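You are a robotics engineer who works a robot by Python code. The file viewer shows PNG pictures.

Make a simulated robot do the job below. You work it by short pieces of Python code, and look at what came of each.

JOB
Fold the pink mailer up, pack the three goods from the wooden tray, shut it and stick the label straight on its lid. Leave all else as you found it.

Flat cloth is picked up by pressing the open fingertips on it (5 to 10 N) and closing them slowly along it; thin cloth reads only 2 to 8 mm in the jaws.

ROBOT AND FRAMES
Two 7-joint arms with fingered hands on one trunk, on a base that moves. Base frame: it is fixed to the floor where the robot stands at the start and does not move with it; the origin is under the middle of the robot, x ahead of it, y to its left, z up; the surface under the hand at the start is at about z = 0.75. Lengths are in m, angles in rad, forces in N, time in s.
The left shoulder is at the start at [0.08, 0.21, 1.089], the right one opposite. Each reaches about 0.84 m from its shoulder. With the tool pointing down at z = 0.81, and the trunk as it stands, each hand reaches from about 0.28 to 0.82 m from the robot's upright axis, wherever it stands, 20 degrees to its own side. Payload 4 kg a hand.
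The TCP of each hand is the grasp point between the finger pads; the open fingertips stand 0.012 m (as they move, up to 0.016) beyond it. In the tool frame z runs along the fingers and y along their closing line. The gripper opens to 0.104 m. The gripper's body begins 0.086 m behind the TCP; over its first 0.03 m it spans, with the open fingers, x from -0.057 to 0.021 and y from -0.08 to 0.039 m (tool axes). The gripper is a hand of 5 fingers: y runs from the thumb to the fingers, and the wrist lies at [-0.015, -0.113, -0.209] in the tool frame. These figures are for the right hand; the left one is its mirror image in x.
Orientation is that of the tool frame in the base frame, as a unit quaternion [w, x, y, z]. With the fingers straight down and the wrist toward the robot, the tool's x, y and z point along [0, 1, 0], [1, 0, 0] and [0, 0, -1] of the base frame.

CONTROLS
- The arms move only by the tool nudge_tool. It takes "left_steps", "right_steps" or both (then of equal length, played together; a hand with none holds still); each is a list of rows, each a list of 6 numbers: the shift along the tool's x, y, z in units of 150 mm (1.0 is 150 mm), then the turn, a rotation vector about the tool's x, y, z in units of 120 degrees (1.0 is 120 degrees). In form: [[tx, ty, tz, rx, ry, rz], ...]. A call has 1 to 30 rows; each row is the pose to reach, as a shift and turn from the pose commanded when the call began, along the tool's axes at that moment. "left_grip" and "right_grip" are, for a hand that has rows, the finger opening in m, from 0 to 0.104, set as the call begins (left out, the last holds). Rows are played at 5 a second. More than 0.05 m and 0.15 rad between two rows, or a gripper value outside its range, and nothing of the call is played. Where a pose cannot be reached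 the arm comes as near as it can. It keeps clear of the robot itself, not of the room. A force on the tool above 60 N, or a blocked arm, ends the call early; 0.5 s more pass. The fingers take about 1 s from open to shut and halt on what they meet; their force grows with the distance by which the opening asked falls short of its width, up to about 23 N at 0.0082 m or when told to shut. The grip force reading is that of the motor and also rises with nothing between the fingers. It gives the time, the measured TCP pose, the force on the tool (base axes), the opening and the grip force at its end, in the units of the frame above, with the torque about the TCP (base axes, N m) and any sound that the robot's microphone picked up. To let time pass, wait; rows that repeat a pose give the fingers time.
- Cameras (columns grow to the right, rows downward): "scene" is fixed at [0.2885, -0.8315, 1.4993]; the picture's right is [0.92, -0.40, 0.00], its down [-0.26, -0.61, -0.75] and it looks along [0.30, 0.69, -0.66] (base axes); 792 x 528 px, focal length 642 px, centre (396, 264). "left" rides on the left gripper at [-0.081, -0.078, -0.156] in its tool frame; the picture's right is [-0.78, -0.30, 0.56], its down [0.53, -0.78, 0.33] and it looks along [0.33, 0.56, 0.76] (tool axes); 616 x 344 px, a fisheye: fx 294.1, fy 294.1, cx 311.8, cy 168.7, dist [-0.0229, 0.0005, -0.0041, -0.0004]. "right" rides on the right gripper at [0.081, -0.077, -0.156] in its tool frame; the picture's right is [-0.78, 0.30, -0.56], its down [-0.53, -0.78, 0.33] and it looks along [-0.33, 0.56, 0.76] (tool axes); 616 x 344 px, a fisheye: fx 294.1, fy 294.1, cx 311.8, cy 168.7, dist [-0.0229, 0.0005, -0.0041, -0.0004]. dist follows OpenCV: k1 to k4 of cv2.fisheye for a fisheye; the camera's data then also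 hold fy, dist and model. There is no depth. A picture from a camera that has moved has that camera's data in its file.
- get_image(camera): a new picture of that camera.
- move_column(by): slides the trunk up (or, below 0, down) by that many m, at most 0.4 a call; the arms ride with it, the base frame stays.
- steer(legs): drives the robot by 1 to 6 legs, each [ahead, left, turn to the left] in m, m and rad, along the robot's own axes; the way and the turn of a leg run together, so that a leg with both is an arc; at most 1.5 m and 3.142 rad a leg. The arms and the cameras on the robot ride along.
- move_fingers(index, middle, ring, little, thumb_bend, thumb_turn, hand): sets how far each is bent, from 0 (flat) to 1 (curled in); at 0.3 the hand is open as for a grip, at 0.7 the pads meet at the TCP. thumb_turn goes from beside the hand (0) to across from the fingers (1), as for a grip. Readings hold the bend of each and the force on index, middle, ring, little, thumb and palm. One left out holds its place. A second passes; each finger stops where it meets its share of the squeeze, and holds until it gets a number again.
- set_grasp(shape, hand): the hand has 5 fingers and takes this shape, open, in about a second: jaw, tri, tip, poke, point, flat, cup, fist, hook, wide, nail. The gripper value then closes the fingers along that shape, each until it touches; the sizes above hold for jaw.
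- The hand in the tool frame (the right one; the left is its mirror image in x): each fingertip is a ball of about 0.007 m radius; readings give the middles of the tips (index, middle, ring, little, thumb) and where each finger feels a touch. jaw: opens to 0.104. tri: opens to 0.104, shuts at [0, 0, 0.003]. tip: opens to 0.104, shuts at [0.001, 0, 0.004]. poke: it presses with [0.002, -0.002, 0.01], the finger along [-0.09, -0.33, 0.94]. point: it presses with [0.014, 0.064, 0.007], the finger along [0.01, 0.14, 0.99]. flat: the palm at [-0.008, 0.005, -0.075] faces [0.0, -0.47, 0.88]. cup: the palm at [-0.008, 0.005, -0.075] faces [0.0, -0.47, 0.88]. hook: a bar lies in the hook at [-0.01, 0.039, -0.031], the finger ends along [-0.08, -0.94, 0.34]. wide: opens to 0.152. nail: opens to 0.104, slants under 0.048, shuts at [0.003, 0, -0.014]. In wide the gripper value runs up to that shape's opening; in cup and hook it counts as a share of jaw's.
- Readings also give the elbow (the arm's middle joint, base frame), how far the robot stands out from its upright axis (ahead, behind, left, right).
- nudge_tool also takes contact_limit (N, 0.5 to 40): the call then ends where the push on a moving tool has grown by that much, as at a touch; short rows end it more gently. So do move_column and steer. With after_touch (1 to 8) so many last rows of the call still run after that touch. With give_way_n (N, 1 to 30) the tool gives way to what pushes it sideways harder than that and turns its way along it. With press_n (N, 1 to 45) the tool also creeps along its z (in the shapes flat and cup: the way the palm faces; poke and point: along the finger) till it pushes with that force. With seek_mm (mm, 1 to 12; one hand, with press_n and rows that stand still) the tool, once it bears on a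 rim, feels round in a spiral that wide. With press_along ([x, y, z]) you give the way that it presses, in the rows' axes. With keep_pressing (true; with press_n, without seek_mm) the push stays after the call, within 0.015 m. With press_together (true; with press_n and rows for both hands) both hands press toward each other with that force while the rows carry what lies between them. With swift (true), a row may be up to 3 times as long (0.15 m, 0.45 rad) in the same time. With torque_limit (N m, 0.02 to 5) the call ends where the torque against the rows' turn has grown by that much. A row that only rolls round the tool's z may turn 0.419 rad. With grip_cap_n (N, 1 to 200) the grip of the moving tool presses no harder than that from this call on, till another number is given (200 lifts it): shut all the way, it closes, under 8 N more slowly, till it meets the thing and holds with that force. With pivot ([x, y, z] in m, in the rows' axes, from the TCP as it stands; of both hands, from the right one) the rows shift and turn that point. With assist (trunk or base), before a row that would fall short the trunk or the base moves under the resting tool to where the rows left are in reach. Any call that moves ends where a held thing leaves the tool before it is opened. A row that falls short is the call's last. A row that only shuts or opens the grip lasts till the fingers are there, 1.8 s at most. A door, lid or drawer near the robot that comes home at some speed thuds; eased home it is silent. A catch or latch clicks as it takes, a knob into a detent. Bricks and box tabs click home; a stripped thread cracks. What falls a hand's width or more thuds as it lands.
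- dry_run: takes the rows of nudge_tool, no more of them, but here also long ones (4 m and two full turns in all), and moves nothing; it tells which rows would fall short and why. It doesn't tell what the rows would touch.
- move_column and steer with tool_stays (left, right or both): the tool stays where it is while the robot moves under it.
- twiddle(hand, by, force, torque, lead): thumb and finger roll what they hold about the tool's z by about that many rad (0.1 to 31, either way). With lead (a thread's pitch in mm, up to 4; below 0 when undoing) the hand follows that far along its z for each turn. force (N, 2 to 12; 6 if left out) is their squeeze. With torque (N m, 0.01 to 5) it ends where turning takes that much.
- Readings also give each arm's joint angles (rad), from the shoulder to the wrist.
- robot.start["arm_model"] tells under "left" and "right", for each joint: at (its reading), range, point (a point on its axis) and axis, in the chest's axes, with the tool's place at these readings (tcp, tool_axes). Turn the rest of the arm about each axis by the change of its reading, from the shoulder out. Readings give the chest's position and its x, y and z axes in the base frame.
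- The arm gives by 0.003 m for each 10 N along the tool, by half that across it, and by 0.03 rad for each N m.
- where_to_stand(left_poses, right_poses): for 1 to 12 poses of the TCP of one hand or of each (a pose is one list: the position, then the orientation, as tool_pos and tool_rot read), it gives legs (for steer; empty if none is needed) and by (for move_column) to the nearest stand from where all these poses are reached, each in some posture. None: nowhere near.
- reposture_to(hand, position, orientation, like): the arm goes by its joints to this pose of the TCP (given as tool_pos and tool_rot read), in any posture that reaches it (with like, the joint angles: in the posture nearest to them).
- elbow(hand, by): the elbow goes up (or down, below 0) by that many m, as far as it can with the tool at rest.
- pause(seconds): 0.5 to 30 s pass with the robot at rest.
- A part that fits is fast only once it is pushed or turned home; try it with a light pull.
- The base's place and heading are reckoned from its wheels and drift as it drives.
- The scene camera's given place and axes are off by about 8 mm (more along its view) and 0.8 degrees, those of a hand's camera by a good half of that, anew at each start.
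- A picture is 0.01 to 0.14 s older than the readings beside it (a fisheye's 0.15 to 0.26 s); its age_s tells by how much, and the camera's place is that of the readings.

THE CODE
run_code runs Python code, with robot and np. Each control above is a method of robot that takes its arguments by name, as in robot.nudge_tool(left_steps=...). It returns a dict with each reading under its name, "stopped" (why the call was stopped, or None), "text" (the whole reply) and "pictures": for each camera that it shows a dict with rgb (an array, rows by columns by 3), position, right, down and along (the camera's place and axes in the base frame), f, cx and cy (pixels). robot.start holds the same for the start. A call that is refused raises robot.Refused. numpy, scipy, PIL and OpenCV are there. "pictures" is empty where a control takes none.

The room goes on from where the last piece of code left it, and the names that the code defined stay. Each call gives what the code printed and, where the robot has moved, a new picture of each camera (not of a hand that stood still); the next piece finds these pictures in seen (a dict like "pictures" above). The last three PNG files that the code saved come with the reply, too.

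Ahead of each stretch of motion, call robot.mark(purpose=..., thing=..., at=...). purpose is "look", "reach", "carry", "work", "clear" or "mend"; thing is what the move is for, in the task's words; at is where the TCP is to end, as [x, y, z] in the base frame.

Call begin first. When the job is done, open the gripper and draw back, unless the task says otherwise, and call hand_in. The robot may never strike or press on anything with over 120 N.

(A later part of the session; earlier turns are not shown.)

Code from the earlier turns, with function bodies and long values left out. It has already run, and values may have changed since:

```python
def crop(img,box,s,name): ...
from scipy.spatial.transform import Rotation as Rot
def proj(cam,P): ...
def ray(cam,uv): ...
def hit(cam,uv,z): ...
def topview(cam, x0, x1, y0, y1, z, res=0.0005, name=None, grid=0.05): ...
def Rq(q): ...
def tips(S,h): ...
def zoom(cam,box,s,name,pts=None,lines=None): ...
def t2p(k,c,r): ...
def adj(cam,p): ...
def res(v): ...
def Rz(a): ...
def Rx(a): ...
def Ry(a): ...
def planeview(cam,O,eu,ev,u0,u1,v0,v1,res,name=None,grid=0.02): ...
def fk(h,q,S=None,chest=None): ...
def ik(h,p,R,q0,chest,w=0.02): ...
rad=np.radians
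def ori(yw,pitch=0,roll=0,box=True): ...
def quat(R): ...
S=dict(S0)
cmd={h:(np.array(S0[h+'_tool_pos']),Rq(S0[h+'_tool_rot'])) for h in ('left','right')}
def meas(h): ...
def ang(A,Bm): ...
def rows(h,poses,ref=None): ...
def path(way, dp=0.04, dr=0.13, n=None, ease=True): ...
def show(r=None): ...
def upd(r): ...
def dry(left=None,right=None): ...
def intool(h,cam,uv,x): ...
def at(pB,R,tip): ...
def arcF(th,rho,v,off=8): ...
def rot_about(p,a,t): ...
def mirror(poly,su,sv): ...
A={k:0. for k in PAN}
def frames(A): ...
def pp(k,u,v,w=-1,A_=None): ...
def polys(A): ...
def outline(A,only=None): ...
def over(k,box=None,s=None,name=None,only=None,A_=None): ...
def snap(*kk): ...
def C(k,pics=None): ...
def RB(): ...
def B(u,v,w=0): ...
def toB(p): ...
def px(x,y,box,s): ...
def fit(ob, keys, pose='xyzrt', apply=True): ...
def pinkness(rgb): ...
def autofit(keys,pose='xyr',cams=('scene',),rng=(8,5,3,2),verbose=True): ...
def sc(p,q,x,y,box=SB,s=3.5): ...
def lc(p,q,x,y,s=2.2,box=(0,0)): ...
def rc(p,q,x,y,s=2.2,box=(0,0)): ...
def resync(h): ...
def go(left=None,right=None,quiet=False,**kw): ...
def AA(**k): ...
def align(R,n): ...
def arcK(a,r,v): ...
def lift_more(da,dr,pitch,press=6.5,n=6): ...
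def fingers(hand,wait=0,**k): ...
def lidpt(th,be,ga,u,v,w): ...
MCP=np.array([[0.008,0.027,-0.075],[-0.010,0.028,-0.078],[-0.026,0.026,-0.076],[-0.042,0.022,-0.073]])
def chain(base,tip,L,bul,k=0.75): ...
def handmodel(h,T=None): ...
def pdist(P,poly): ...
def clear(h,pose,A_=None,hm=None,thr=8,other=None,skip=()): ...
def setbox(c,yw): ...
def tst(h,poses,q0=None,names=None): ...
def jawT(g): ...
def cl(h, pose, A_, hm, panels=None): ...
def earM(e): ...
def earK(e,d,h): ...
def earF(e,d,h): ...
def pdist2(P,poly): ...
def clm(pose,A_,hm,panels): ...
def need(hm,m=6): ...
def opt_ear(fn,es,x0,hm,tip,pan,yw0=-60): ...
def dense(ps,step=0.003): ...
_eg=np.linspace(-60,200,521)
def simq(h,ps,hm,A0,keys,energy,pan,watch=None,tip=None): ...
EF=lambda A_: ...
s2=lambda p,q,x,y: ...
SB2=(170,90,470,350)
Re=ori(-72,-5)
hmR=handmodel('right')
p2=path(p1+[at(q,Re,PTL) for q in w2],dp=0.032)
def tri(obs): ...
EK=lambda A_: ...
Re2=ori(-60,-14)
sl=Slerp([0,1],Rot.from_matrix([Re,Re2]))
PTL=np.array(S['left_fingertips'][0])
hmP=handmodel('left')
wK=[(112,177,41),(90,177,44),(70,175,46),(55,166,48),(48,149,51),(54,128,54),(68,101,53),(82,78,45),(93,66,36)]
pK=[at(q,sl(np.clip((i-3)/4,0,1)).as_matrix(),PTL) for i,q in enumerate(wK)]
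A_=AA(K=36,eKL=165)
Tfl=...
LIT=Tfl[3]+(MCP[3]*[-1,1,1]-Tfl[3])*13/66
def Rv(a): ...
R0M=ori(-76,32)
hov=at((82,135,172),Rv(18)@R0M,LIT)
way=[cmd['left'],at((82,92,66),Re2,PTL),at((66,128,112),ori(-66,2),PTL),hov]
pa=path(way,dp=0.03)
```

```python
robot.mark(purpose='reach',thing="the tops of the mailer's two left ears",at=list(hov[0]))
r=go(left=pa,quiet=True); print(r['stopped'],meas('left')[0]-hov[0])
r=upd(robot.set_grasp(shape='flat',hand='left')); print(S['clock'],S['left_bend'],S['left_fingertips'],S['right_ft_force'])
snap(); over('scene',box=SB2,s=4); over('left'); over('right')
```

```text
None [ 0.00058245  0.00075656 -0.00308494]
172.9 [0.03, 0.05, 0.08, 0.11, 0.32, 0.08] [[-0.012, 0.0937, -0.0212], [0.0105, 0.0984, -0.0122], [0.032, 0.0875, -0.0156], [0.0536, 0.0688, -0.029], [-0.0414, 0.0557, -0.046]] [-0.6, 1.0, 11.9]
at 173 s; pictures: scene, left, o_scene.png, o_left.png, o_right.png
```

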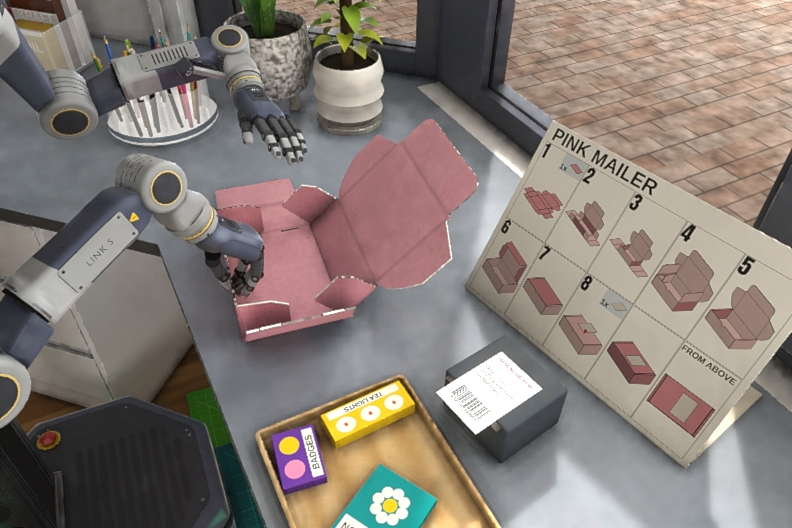

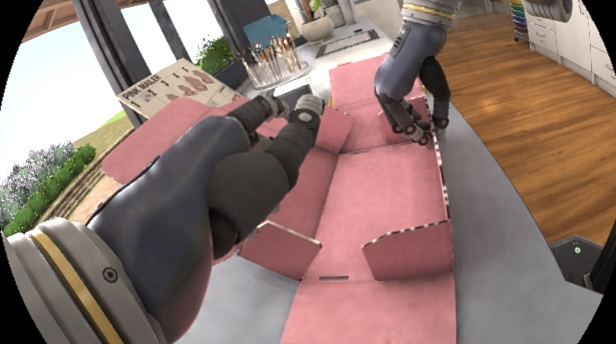

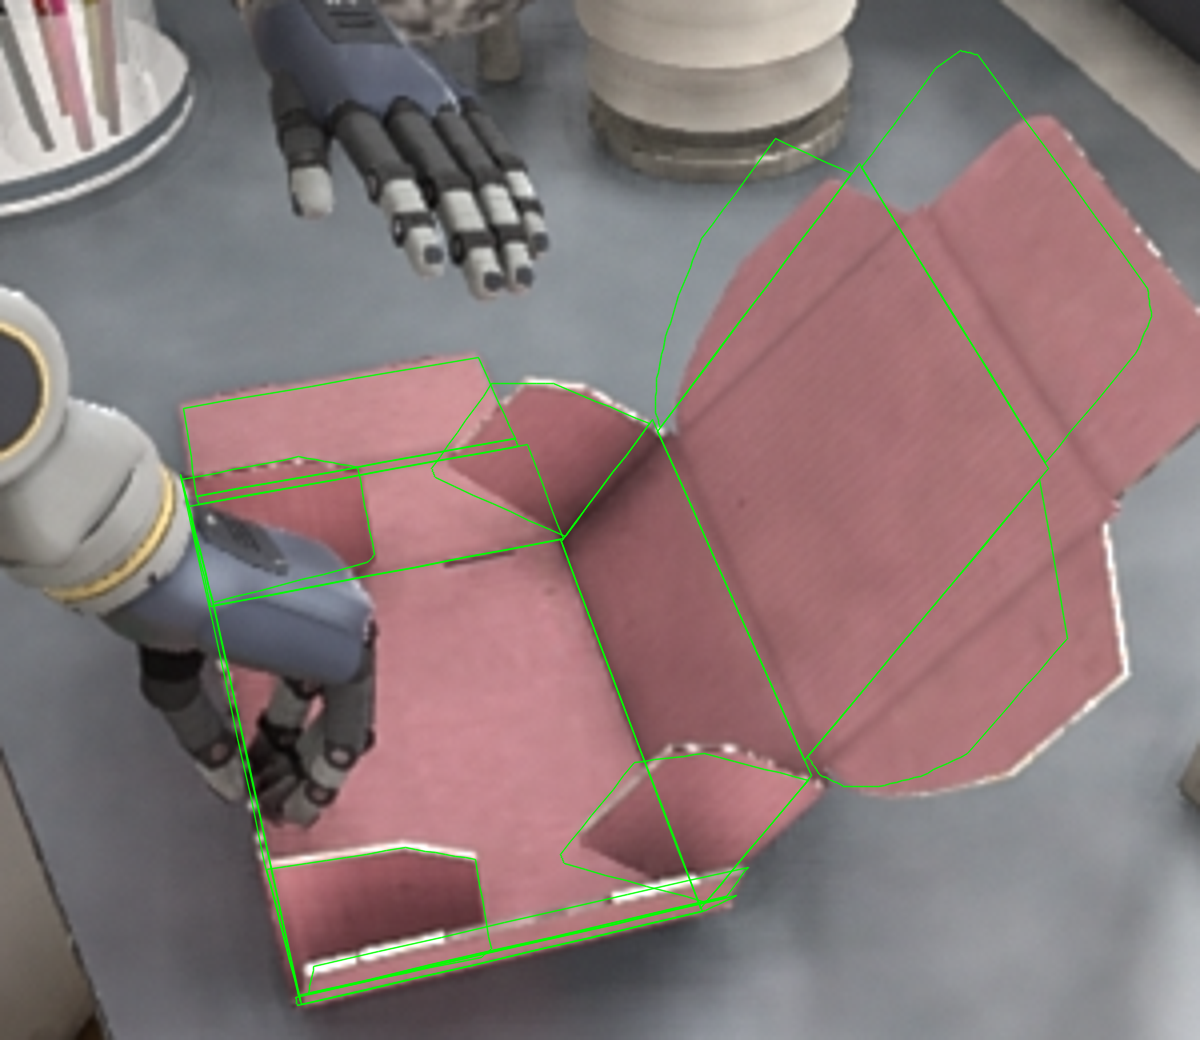

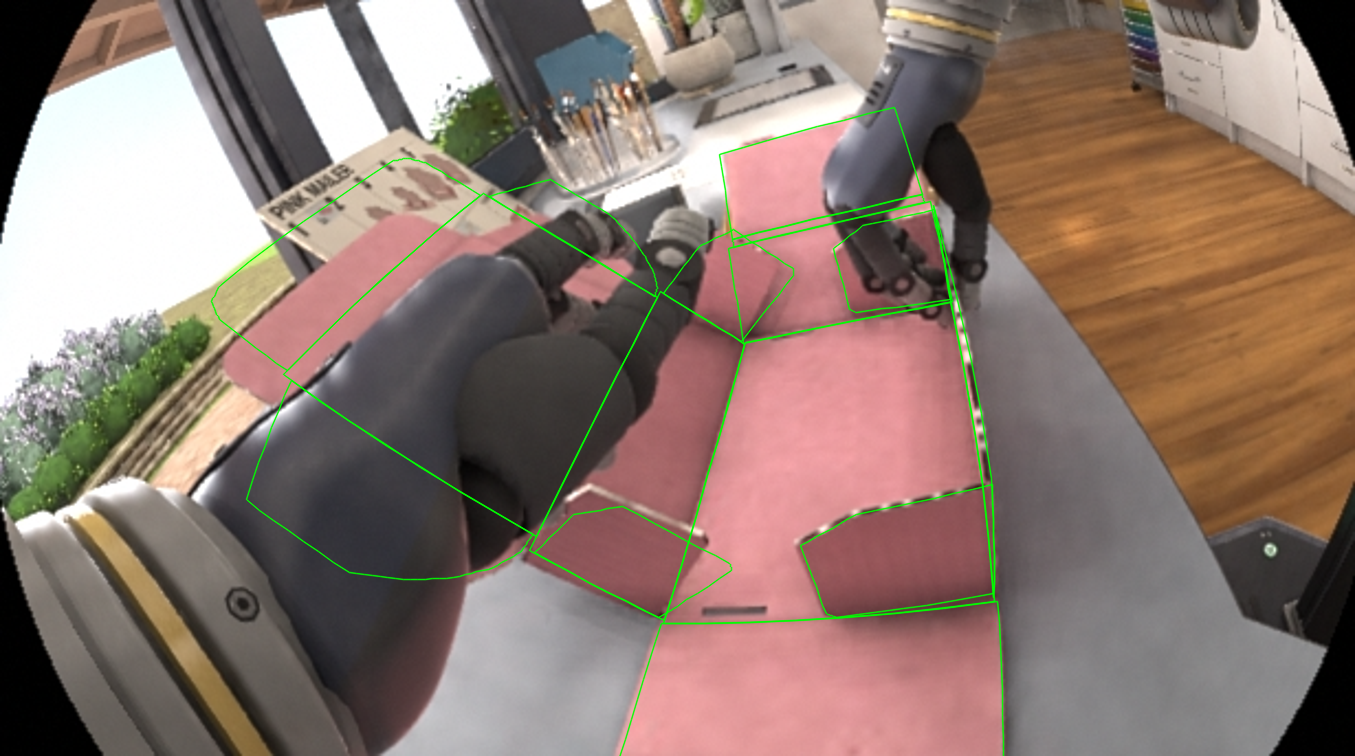

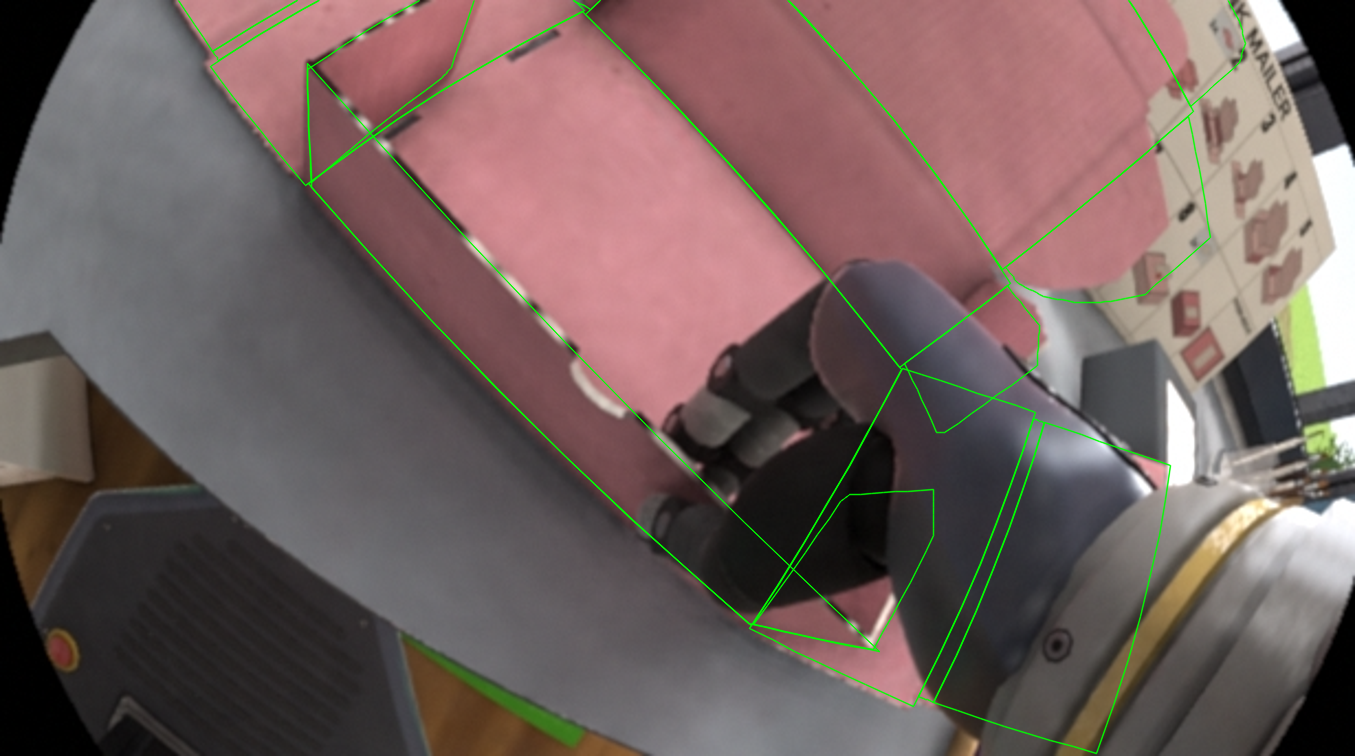

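```python
ob=[s2('dR',(279,-179),1127,672),s2('dL',(279,179),833,180),s2('eKL',(136,195),524,380),s2('eKL',(149,171),585,388),lc('eKL',(136,195),588,488),lc('eKL',(84,194),707,540),
    lc('eFL',(-136,195),797,543),lc('eFL',(-149,171),852,513),lc('F',(-155,121),989,485),s2('eFL',(-136,195),357,468),s2('eFR',(-149,-171),408,846),s2('eFR',(-136,-195),475,856),s2('eKR',(136,-195),672,748)]
fit(ob,['K','eKL','eFL','F','eFR','eKR'],pose='')
Tfl=np.array([[-0.0125,0.095,-0.0238],[0.0095,0.1034,-0.0183],[0.0316,0.097,-0.0228],[0.0549,0.075,-0.035],[-0.0403,0.0568,-0.0477]])
hmF=handmodel('left',Tfl)
LIT=Tfl[3]+(MCP[3]*[-1,1,1]-Tfl[3])*14/66
def holdpose(K,d=35,f=0.55,v=124,dw=0):
    h=73-0.06*d+7.2; t=rad(K)
    return at((79+h*np.cos(t)-d*np.sin(t),v,-1+h*np.sin(t)+d*np.cos(t)+dw),Rv(f*(88-K))@R0M,LIT)
for K in (42,52,62,72,80,85,88):
    q=holdpose(K); print(K,np.round(toB(q[0]+q[1]@LIT)),np.round(toB(q[0]+q[1]@Tfl[4])),clear('left',q,AA(K=K),hmF,thr=7,other=(hmR,meas('right'))))
print(np.round(toB(q[0]+Tfl@q[1].T),1))
```

```text
c [ 0.4403 -0.0421  0.7525] yaw -5.1 tilt [0. 0.] {'K': np.float64(41.8), 'eKL': np.float64(91.1), 'eFL': np.float64(86.1), 'F': np.float64(89.0), 'eFR': np.float64(87.3), 'eKR': np.float64(86.5)} res [0.5 1.6 1.9 1.2 1.5 0.1 1.1 1.2 2.9 0.6 0.4 0.3 1.1]
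42 [114. 124.  77.] [ 31. 110. 117.] ring0/eKL:-3 ring1/eKL:-2 mid0/eKL:2 lit2/eKL:4 mid1/eKL:6 lit1/eKL:7
52 [100. 124.  82.] [ 13. 110. 113.] ring0/eKL:-1 ring1/eKL:-1 lit2/eKL:3 mid0/eKL:4
62 [ 85. 124.  84.] [ -4. 110. 107.] ring1/eKL:0 ring0/eKL:1 lit2/eKL:3
72 [ 70. 124.  84.] [-21. 110.  98.] ring1/eKL:2 ring0/eKL:2 lit2/eKL:3
80 [ 58. 124.  82.] [-33. 110.  89.] lit2/eKL:3 ring1/eKL:3 ring0/eKL:3
85 [ 51. 124.  80.] [-41. 110.  83.] th2/eFL:2 lit2/eKL:2 ring1/eKL:4 th1/eFL:4 ring0/eKL:4
88 [ 47. 124.  78.] [-45. 110.  79.] th2/eFL:-3 th1/eFL:2 lit2/eKL:2 ring1/eKL:4 ring0/eKL:5
[[ -7.1  72.7  78.5]
 [ 16.7  68.3  78.3]
 [ 36.2  81.3  78.7]
 [ 52.7 111.3  77.4]
 [-45.  109.7  78.5]]
at 173 s; pictures: none, as the robot has not moved
```

```python
def holdpose(K,d=35,f=0.75,v=122,dw=0,ro=0):
    h=73-0.06*d+7.0; t=rad(K)
    return at((79+h*np.cos(t)-d*np.sin(t),v,-1+h*np.sin(t)+d*np.cos(t)+dw),Rv(f*(88-K)+ro)@R0M,LIT)
pre=[holdpose(44,d=31,dw=32,f=0.7),holdpose(42,d=31,dw=6)]
pa=path([cmd['left']]+pre,dp=0.03)
arc=[holdpose(K,d=33+2*(K-42)/44,ro=0.7) for K in (44,52,62,72,80,86)]
pb=path([pa[-1]]+arc,dp=0.011,dr=0.08)
for q in pa: print(np.round(toB(q[0]+q[1]@LIT)),clear('left',q,AA(),hmF,thr=9,other=(hmR,meas('right'))))
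print(len(pb),np.round(toB(pb[-1][0]+Tfl@pb[-1][1].T),1)); dry(left=pa+pb)
r=go(left=pa,quiet=True); print(r['stopped'],S['left_fingertips'],S['left_finger forces'],np.round(toB(tips(S,'left')),1),meas('left')[0]-pa[-1][0])
snap(); over('scene',box=SB2,s=4); over('left')
```

```text
[ 92. 131. 156.] 
[109. 123. 126.] 
[115. 122.  95.] 
[116. 122.  80.] ring0/eKL:4 ring1/eKL:5 lit2/eKL:8
9 [[ -4.3  70.7  81.4]
 [ 19.5  66.3  80.3]
 [ 39.   79.3  80. ]
 [ 55.5 109.3  78. ]
 [-42.1 107.7  82.9]]
every row is in reach
left fingertips at the last pose, as now bent (base frame): [[0.442, 0.028, 0.83], [0.466, 0.022, 0.824], [0.485, 0.036, 0.821], [0.502, 0.063, 0.822], [0.405, 0.068, 0.833]]
None [[-0.0123, 0.0961, -0.0248], [0.0113, 0.1062, -0.0196], [0.033, 0.0981, -0.0237], [0.0544, 0.0776, -0.0379], [-0.0413, 0.0565, -0.0469]] [0.0, 0.1, 0.1, 0.1, 0.0, 0.0] [[ 72.5  70.5 111.2]
 [ 94.3  65.3  97.7]
 [109.3  79.3  86.4]
 [122.1 108.7  79. ]
 [ 38.6 107.3 131.2]] [-0.00062535 -0.00027779 -0.00133448]
at 174 s; pictures: scene, left, o_scene.png, o_left.png
```

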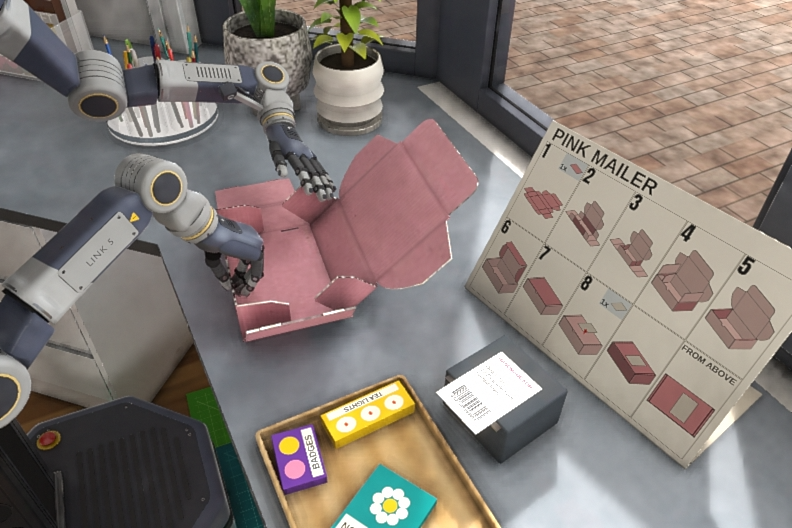

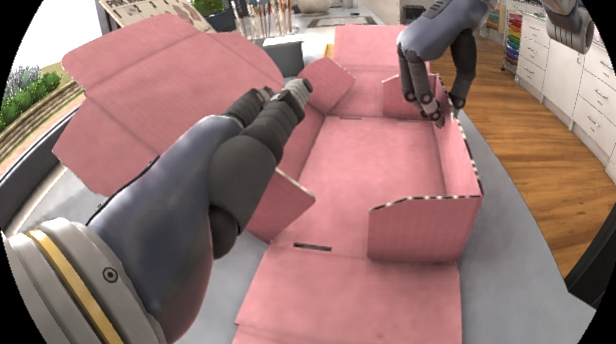

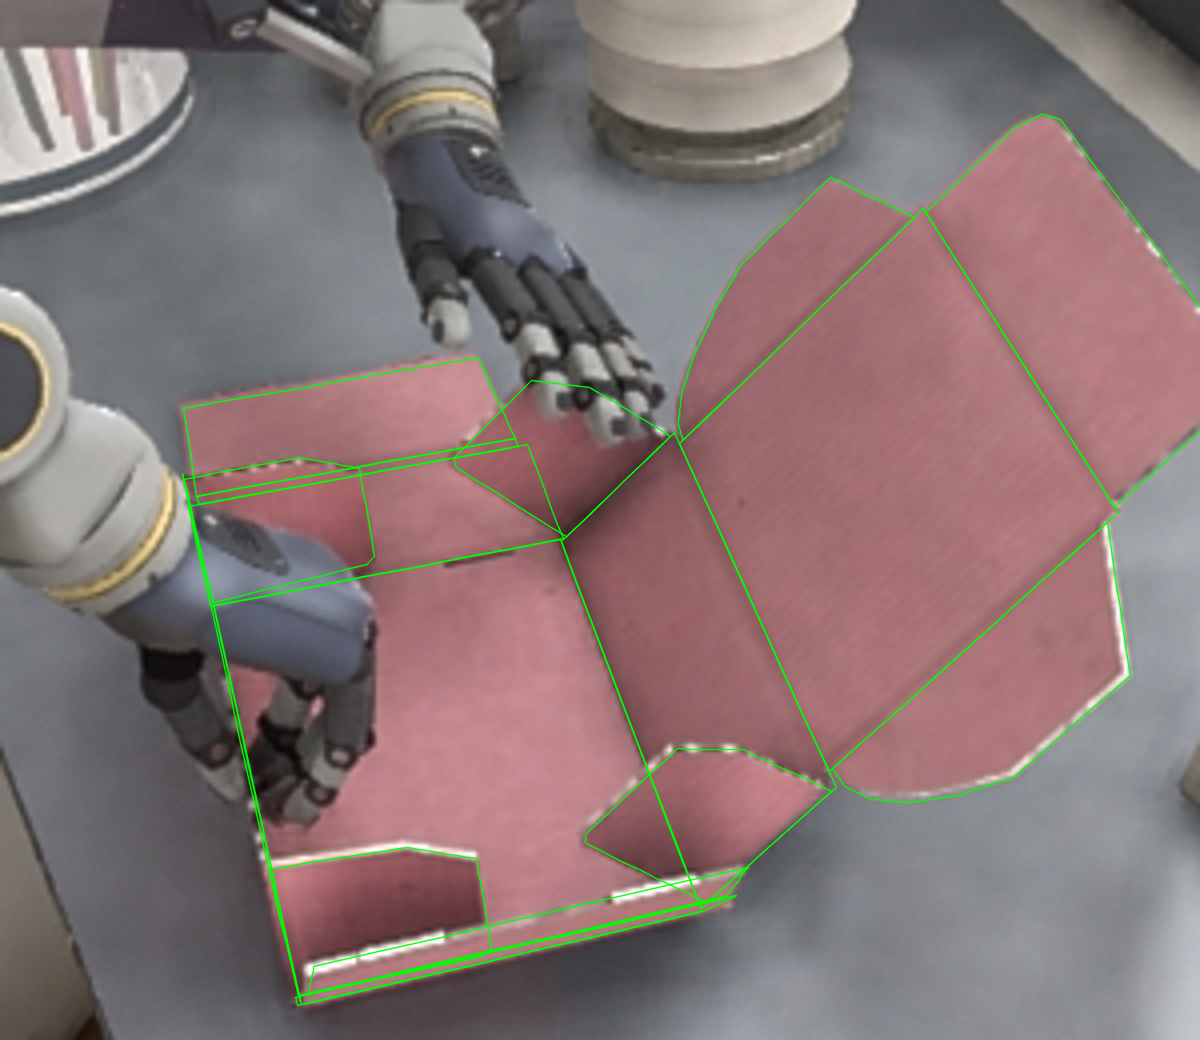

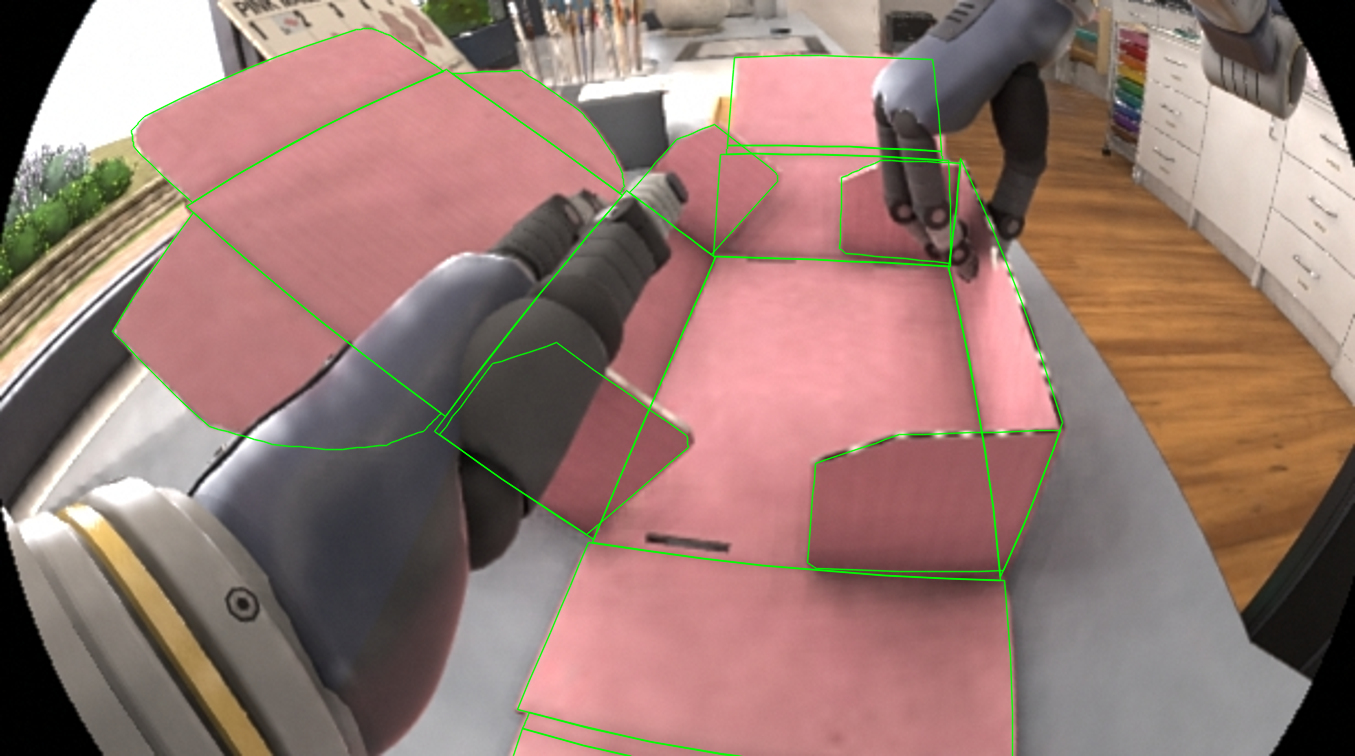

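```python
Tfl=np.array(S['left_fingertips']); hmF=handmodel('left',Tfl)
LIT=Tfl[3]+(MCP[3]*[-1,1,1]-Tfl[3])*14/66
cmd['left']=(meas('left')[0],cmd['left'][1])
arc=[holdpose(K,d=33+2*(K-42)/44,ro=-0.5) for K in (44,52,62,72,80,85.5)]
pb=path([cmd['left']]+arc,dp=0.011,dr=0.08)
print(len(pb),np.round(toB(pb[-1][0]+Tfl@pb[-1][1].T),1))
robot.mark(purpose='work',thing="the mailer's back wall: hold it upright by its left ear",at=list(pb[-1][0]))
r=go(left=pb); print(np.round(toB(tips(S,'left')),1))
A['K']=85.5
snap(); over('scene',box=(150,40,450,350),s=3.5); over('left'); over('right')
```

```text
10 [[ -3.1  71.   79.3]
 [ 22.6  65.7  79.6]
 [ 41.4  79.8  78.4]
 [ 56.2 109.1  79.2]
 [-42.2 107.9  78. ]]
t 176.7 stopped: None
left B [ -8.1 140.5   9.6] xyz [0.4448 0.0985 0.7621] F [-0.3, -0.5, 1.9] gap 0.096 ff [0.0, 0.0, 0.0, 1.1, 0.0, 0.0] elb [0.1329, 0.2736, 0.9291] err [1.4 0.  2.1] 0.011
right B [-78.5 -41.1  47.3] xyz [ 0.3585 -0.0761  0.7998] F [-0.9, 0.8, 11.6] gap 0.0001 ff [18.7, 2.1, 0.0, 0.0, 20.9, 0.0] elb [0.0457, -0.2536, 0.9238] err [0.2 0.8 0.9] 0.012
  > left_touch: [-, -, -, [0.0536, 0.0646, -0.0412], -]
  > right_still pressing with: 12
  > right_touch: [[0.006, 0.0, 0.0028], [-0.0096, -0.0036, 0.0043], -, -, [-0.0012, -0.0052, 0.0013]]
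  > left joints allow a turn about the tool's z of: [1.745, -2.269]
[[ -1.6  71.3  81.6]
 [ 24.1  66.3  82.1]
 [ 42.8  80.5  80.9]
 [ 57.7 111.4  78.9]
 [-41.1 107.9  80. ]]
at 177 s; pictures: scene, left, o_scene.png, o_left.png, o_right.png
```

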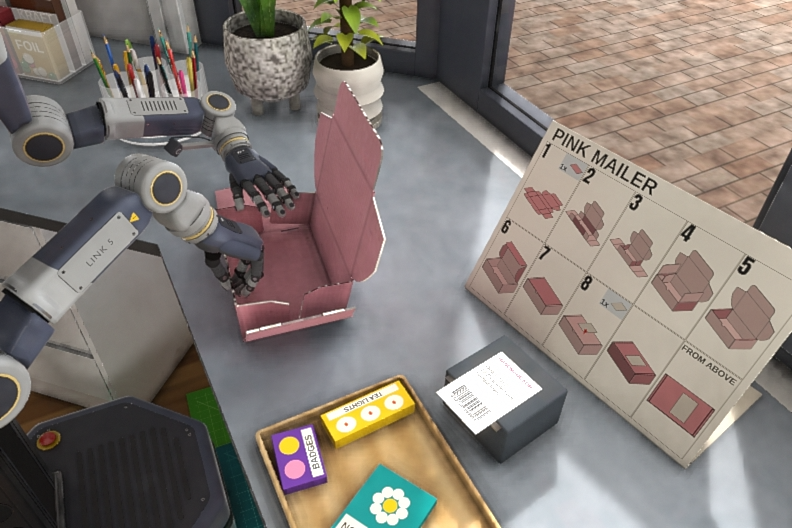

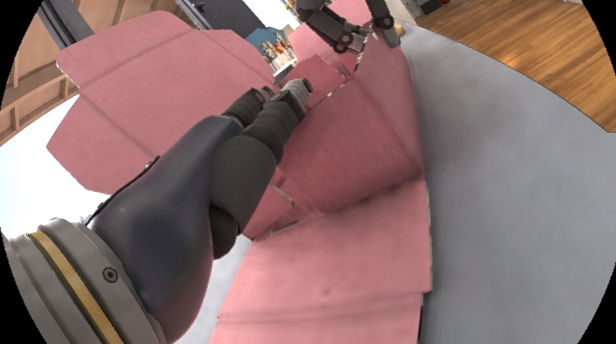

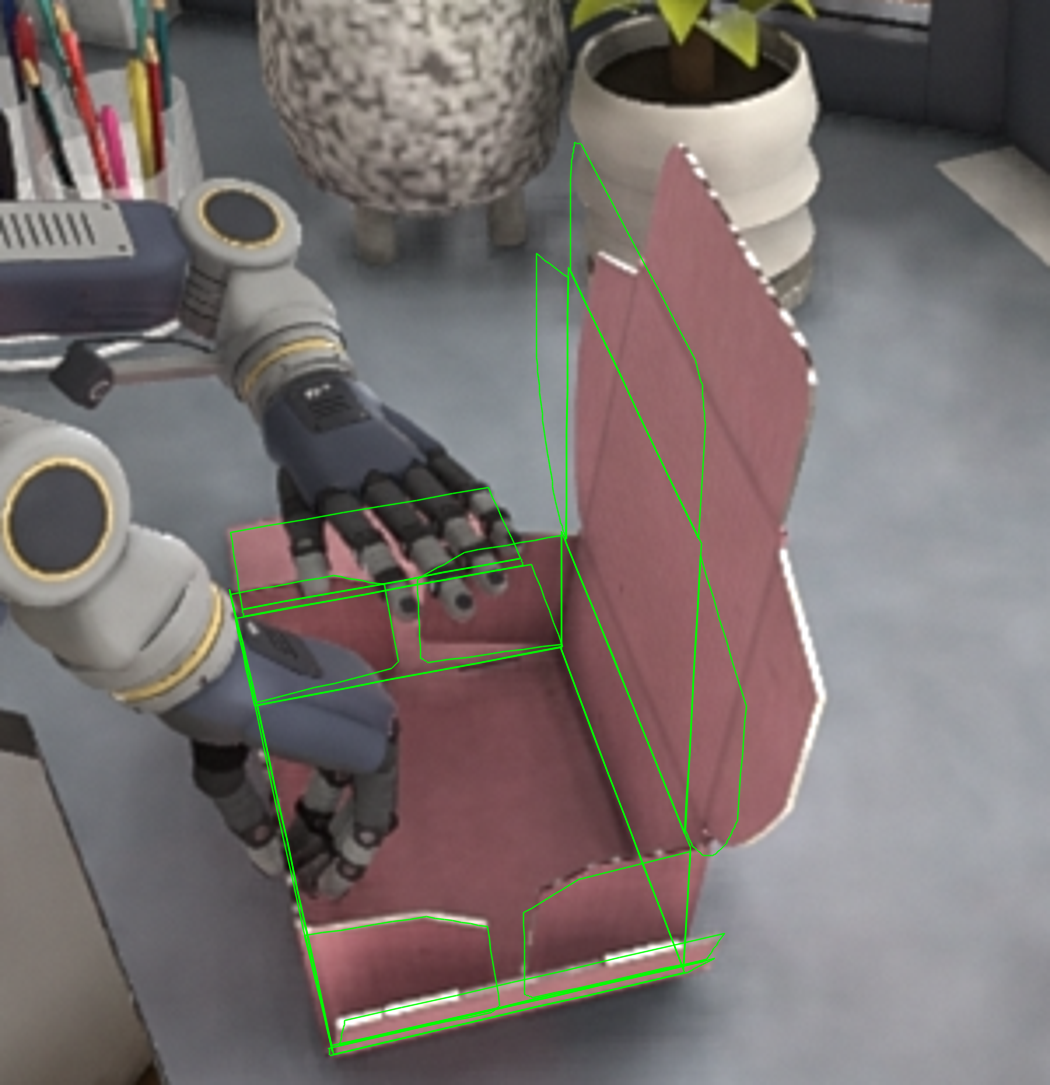

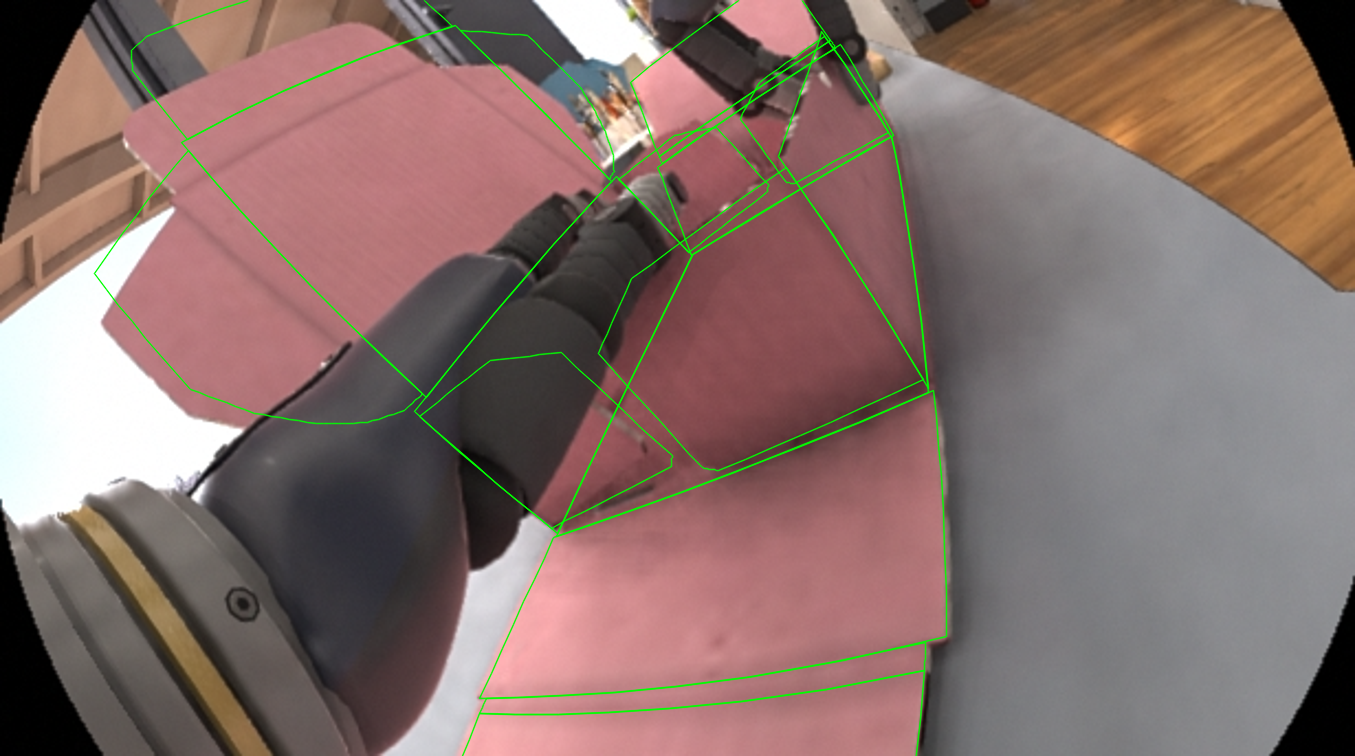

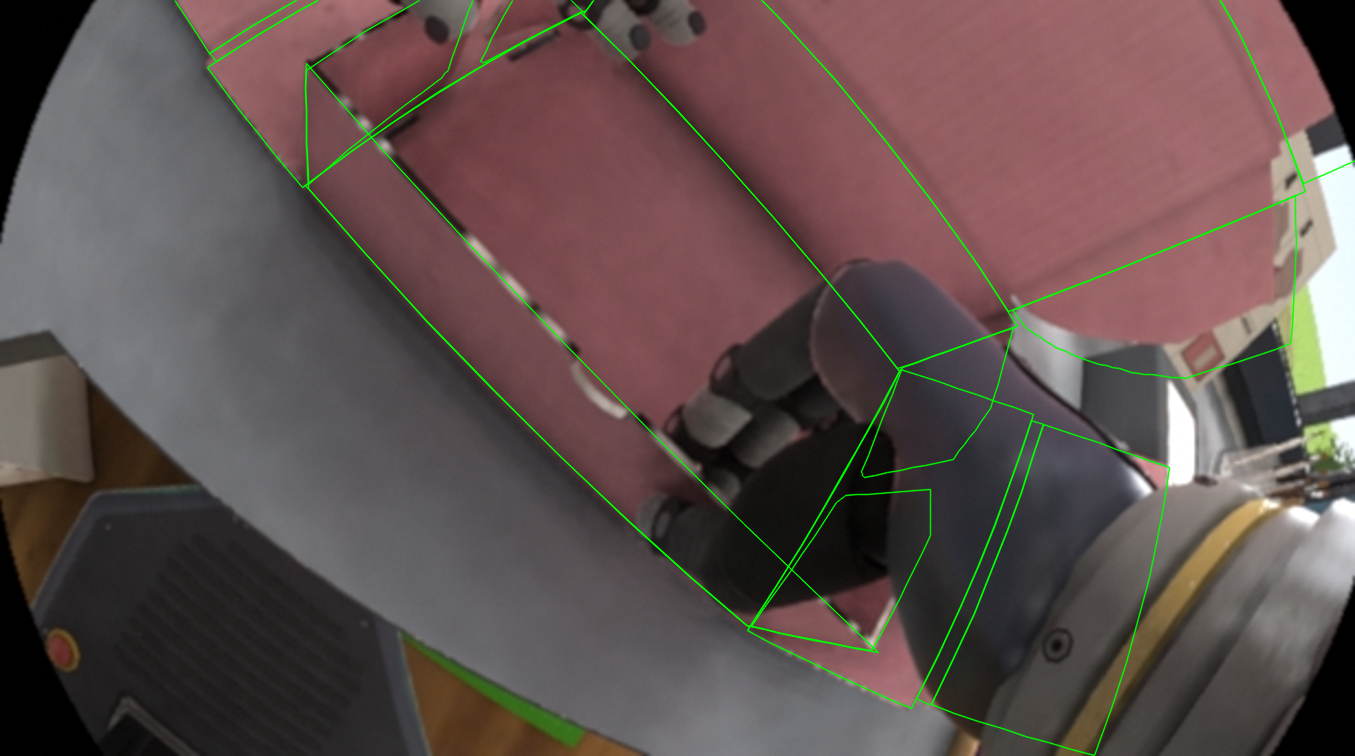

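```python
SB3=(150,40,450,350); s3=lambda p,q,x,y: sc(p,q,x,y,SB3,3.5)
ob=[s3('dR',(279,-179),823,696),s3('dL',(279,179),598,254),s3('lid',(154.5,112),581,537),s3('lid',(307.5,112),641,268),lc('dL',(279,179),102,322),lc('dR',(279,-179),508,66),lc('lid',(307.5,112),177,198),s3('eKR',(136,-195),537,898),s3('eKR',(152,-121),708,850)]
fit(ob,['K','lid'],pose='')
p,R=meas('left'); print(np.round(toB(p+R@np.array(S['left_touch'][3])),1))
for d in (20,30,40,50): print(d,np.round(pp('eKL',152-0.06*d,121+d),1),np.round(pp('eFL',-152+0.06*d,121+d),1))
```

```text
c [ 0.4403 -0.0421  0.7525] yaw -5.1 tilt [0. 0.] {'K': np.float64(79.2), 'lid': np.float64(-4.2)} res [1.5 0.8 0.8 0.6 2.4 1.2 3.1 0.9 0.8]
[ 53.3 122.1  77.7]
20 [ 72.8 120.6  73.3] [-60.4 122.4  71.2]
30 [ 62.9 120.4  74.6] [-50.4 123.1  70.7]
40 [ 52.9 120.3  75.8] [-40.4 123.7  70.3]
50 [ 43.  120.1  77.1] [-30.4 124.4  69.9]
at 177 s; pictures: none, as the robot has not moved
```

```python
def shiftL(du,dv_,dw,ro=0,piv=None,base=None):
    p,R=base or cmd['left']; c=p+R@(LIT if piv is None else piv); Q=Rv(ro)
    return (c+RB()@np.array([du,dv_,dw])/1000+Q@(p-c),Q@R)
ps=[shiftL(-10.5*t,-1*t,-4.6*t*(0.8+0.2*t),1.3*t) for t in (0.3,0.7,1)]
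robot.mark(purpose='work',thing="the mailer's walls: hold both upright by their left ears",at=list(ps[-1][0]))
r=go(left=ps); print(np.round(toB(tips(S,'left')),1))
A['K']=87; A['lid']=-3
snap(); over('scene',box=SB3,s=3.5); over('left')
```

```text
t 177.7 stopped: None
left B [-21.6 140.2   7.5] xyz [0.4313 0.0994 0.76  ] F [0.5, 0.0, 2.3] gap 0.096 ff [0.1, 0.0, 0.1, 1.4, 1.8, 0.0] elb [0.1246, 0.2642, 0.9236] err [0.  0.8 3.2] 0.012
right B [-78.5 -41.1  47.3] xyz [ 0.3585 -0.0761  0.7998] F [0.1, 0.5, 10.6] gap 0.0001 ff [19.0, 1.8, 0.0, 0.0, 20.8, 0.0] elb [0.0457, -0.2536, 0.9238] err [0.2 0.8 0.9] 0.012
  > left_touch: [-, -, -, [0.0551, 0.0652, -0.0413], [-0.0348, 0.0398, -0.049]]
  > right_still pressing with: 12
  > right_touch: [[0.0057, 0.0, 0.0028], [-0.0105, -0.0031, 0.0041], -, -, [-0.0009, -0.0052, 0.0004]]
  > left joints allow a turn about the tool's z of: [1.745, -2.793]
[[-14.2  70.8  79.1]
 [ 11.5  65.6  79.1]
 [ 30.3  79.7  77.7]
 [ 45.3 110.5  75.5]
 [-52.8 107.4  79.1]]
at 178 s; pictures: scene, left, o_scene.png, o_left.png
```

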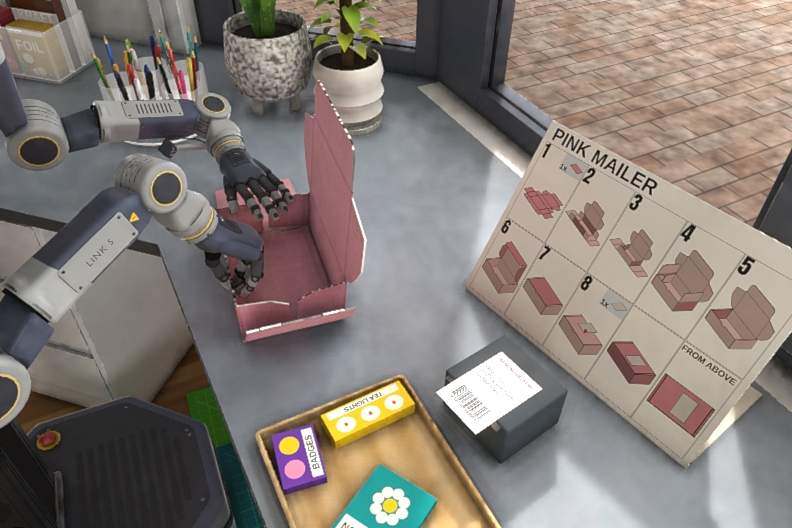

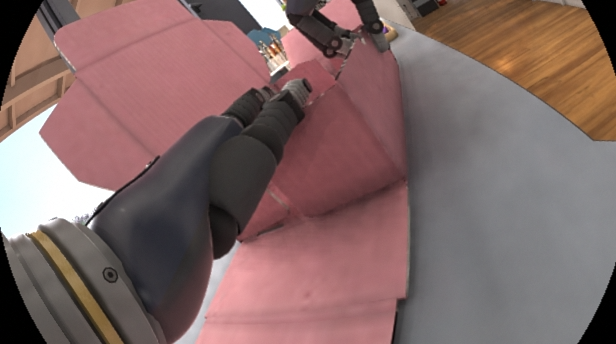

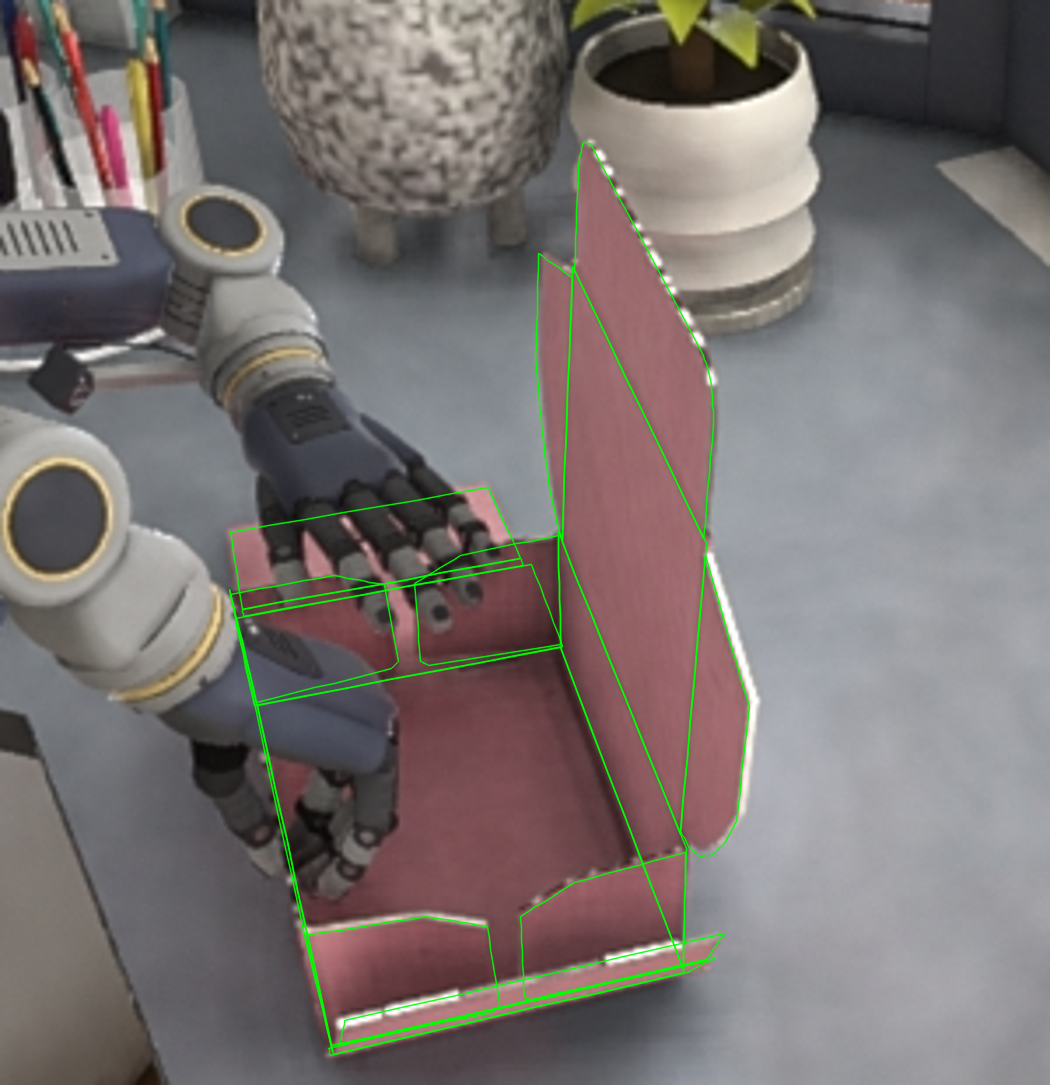

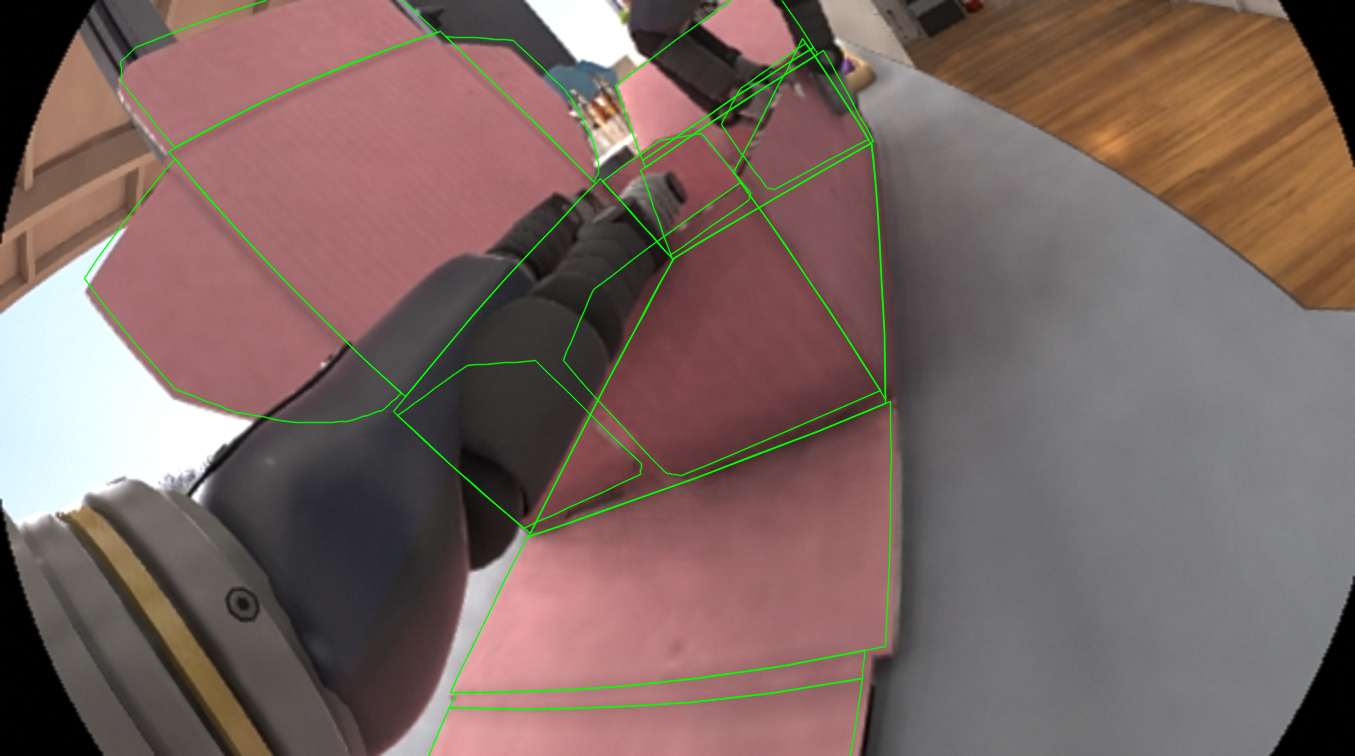

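```python
A.update(K=86.7,lid=-3,F=89)
def jawT(g):
    o=np.array([[0.006,0.059,0.003],[-0.011,0.059,0.004],[-0.028,0.06,0],[-0.043,0.057,-0.019],[0,-0.06,0.002]])
    c=np.array([[0.006,0.007,0.004],[-0.011,0.007,0.004],[-0.027,0.008,0],[-0.042,0.01,-0.012],[0,-0.008,0.003]])
    t=g/0.104; T=c+(o-c)*t; T[:,2]+=0.002*4*t*(1-t); return T
def hM(a): return 0.2*a/28 if a<28 else max(0.15,0.2-0.05*(a-28)/60)
_hE=np.cumsum([hM(e) if e>=0 else -hM(-e) for e in _eg])*rad(0.5)
ER=lambda A_:0.5*0.126*rad(A_['oR']-48)**2+np.interp(A_['sR'],_eg,_hE)+np.interp(A_['iR'],_eg,_hE)+30*rad(max(0,A_['oR']-90))**2+30*rad(max(0,A_['sR']-100))**2
def tipp(al,s,u=0,side=-1):
    a=rad(al); v=-123+6.5*np.sin(a/2)+s*np.sin(a)-8*np.cos(a); w=75+6.5*np.cos(a/2)+s*np.cos(a)+8*np.sin(a)
    return (u,-side*v,w)
MT=jawT(0.104)[1]; hmO=handmodel('right',jawT(0.104))
Rr1=ori(90,12)
w1=[(0,-238,112),(0,-226,108),(0,-200,122),(0,-175,133),(0,-146,139),(0,-118,139),tipp(30,57)]
ps1=[at(q,Rr1,MT) for q in w1]
A1=simq('right',ps1,hmO,AA(),['oR','sR','iR'],ER,['oR','sR','iR'],'iR',MT)
g2=0.058; MT2=jawT(g2)[1]; hm2=handmodel('right',jawT(g2))
ps2=[at(tipp(al,s),ori(90,pt),MT2) for al,s,pt in ((30,57,12),(45,57,12),(60,56,11),(75,56,10),(90,56,9),(105,56,8),(120,57,7))]
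A2=simq('right',ps2,hm2,A1,['oR','sR','iR'],ER,['oR','sR','iR'],'iR',MT2)
print([np.round(toB(q[0]+q[1]@jawT(g2)[4])) for q in ps2])
tst('right',[ps1[0],ps1[-1],ps2[-1]])
```

```text
[   0. -226.  108.] {'oR': 51, 'sR': 0, 'iR': 1} [   0. -272.  -13.] ring2/iR:0 mid2/iR:1 idx2/iR:2 mid1/iR:4
[   0. -200.  122.] {'oR': 48, 'sR': 0, 'iR': 0} [   0. -266.   25.] 
[   0. -175.  133.] {'oR': 48, 'sR': 0, 'iR': 0} [   0. -257.   51.] 
[   0. -146.  139.] {'oR': 48, 'sR': 0, 'iR': 0} [   0. -242.   76.] 
[   0. -118.  139.] {'oR': 49, 'sR': 0, 'iR': 0} [   0. -224.   96.] th2/iR:0
[   0. -100.  135.] {'oR': 47, 'sR': 0, 'iR': 0} [   0. -205.  108.] th2/iR:0
[ -0. -86. 127.] {'oR': 48, 'sR': 0, 'iR': 0} [  -0. -192.  112.] 
[ -0. -75. 116.] {'oR': 48, 'sR': 0, 'iR': 0} [  -0. -176.  112.] 
[ -0. -67. 102.] {'oR': 48, 'sR': 0, 'iR': 0} [  -0. -161.  109.] 
[  0. -62.  88.] {'oR': 48, 'sR': 0, 'iR': 0} [   0. -147.  103.] 
[  0. -62.  72.] {'oR': 48, 'sR': 0, 'iR': 0} [   0. -135.   93.] th2/eFR:2
[ -0. -64.  57.] {'oR': 48, 'sR': 0, 'iR': 0} [  -0. -125.   80.] th2/eFR:3
[array([ -11., -171.,  121.]), array([ -11., -158.,  113.]), array([ -11., -147.,  103.]), array([ -11., -139.,   91.]), array([ -11., -135.,   78.]), array([ -11., -134.,   64.]), array([ -11., -137.,   49.])]
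right 0 [ 0.403 -0.337  0.856] err 0.0001 0.000 [-1.81 -0.83  1.95  1.23  1.61 -1.73 -1.66] elb [ 0.11 -0.43  1.01] wr [ 0.4  -0.49  1.04]
right 1 [ 0.415 -0.199  0.879] err 0.0007 0.004 [-1.87 -0.96  1.59  1.55  1.78 -1.3  -1.32] elb [ 0.13 -0.45  1.05] wr [ 0.41 -0.35  1.06]
right 2 [ 0.42  -0.141  0.811] err 0.0127 0.074 [-1.87 -0.65  1.57  1.58  1.39 -1.24 -1.28] elb [ 0.11 -0.39  0.98] wr [ 0.39 -0.29  1.  ]
at 178 s; pictures: none, as the robot has not moved
```

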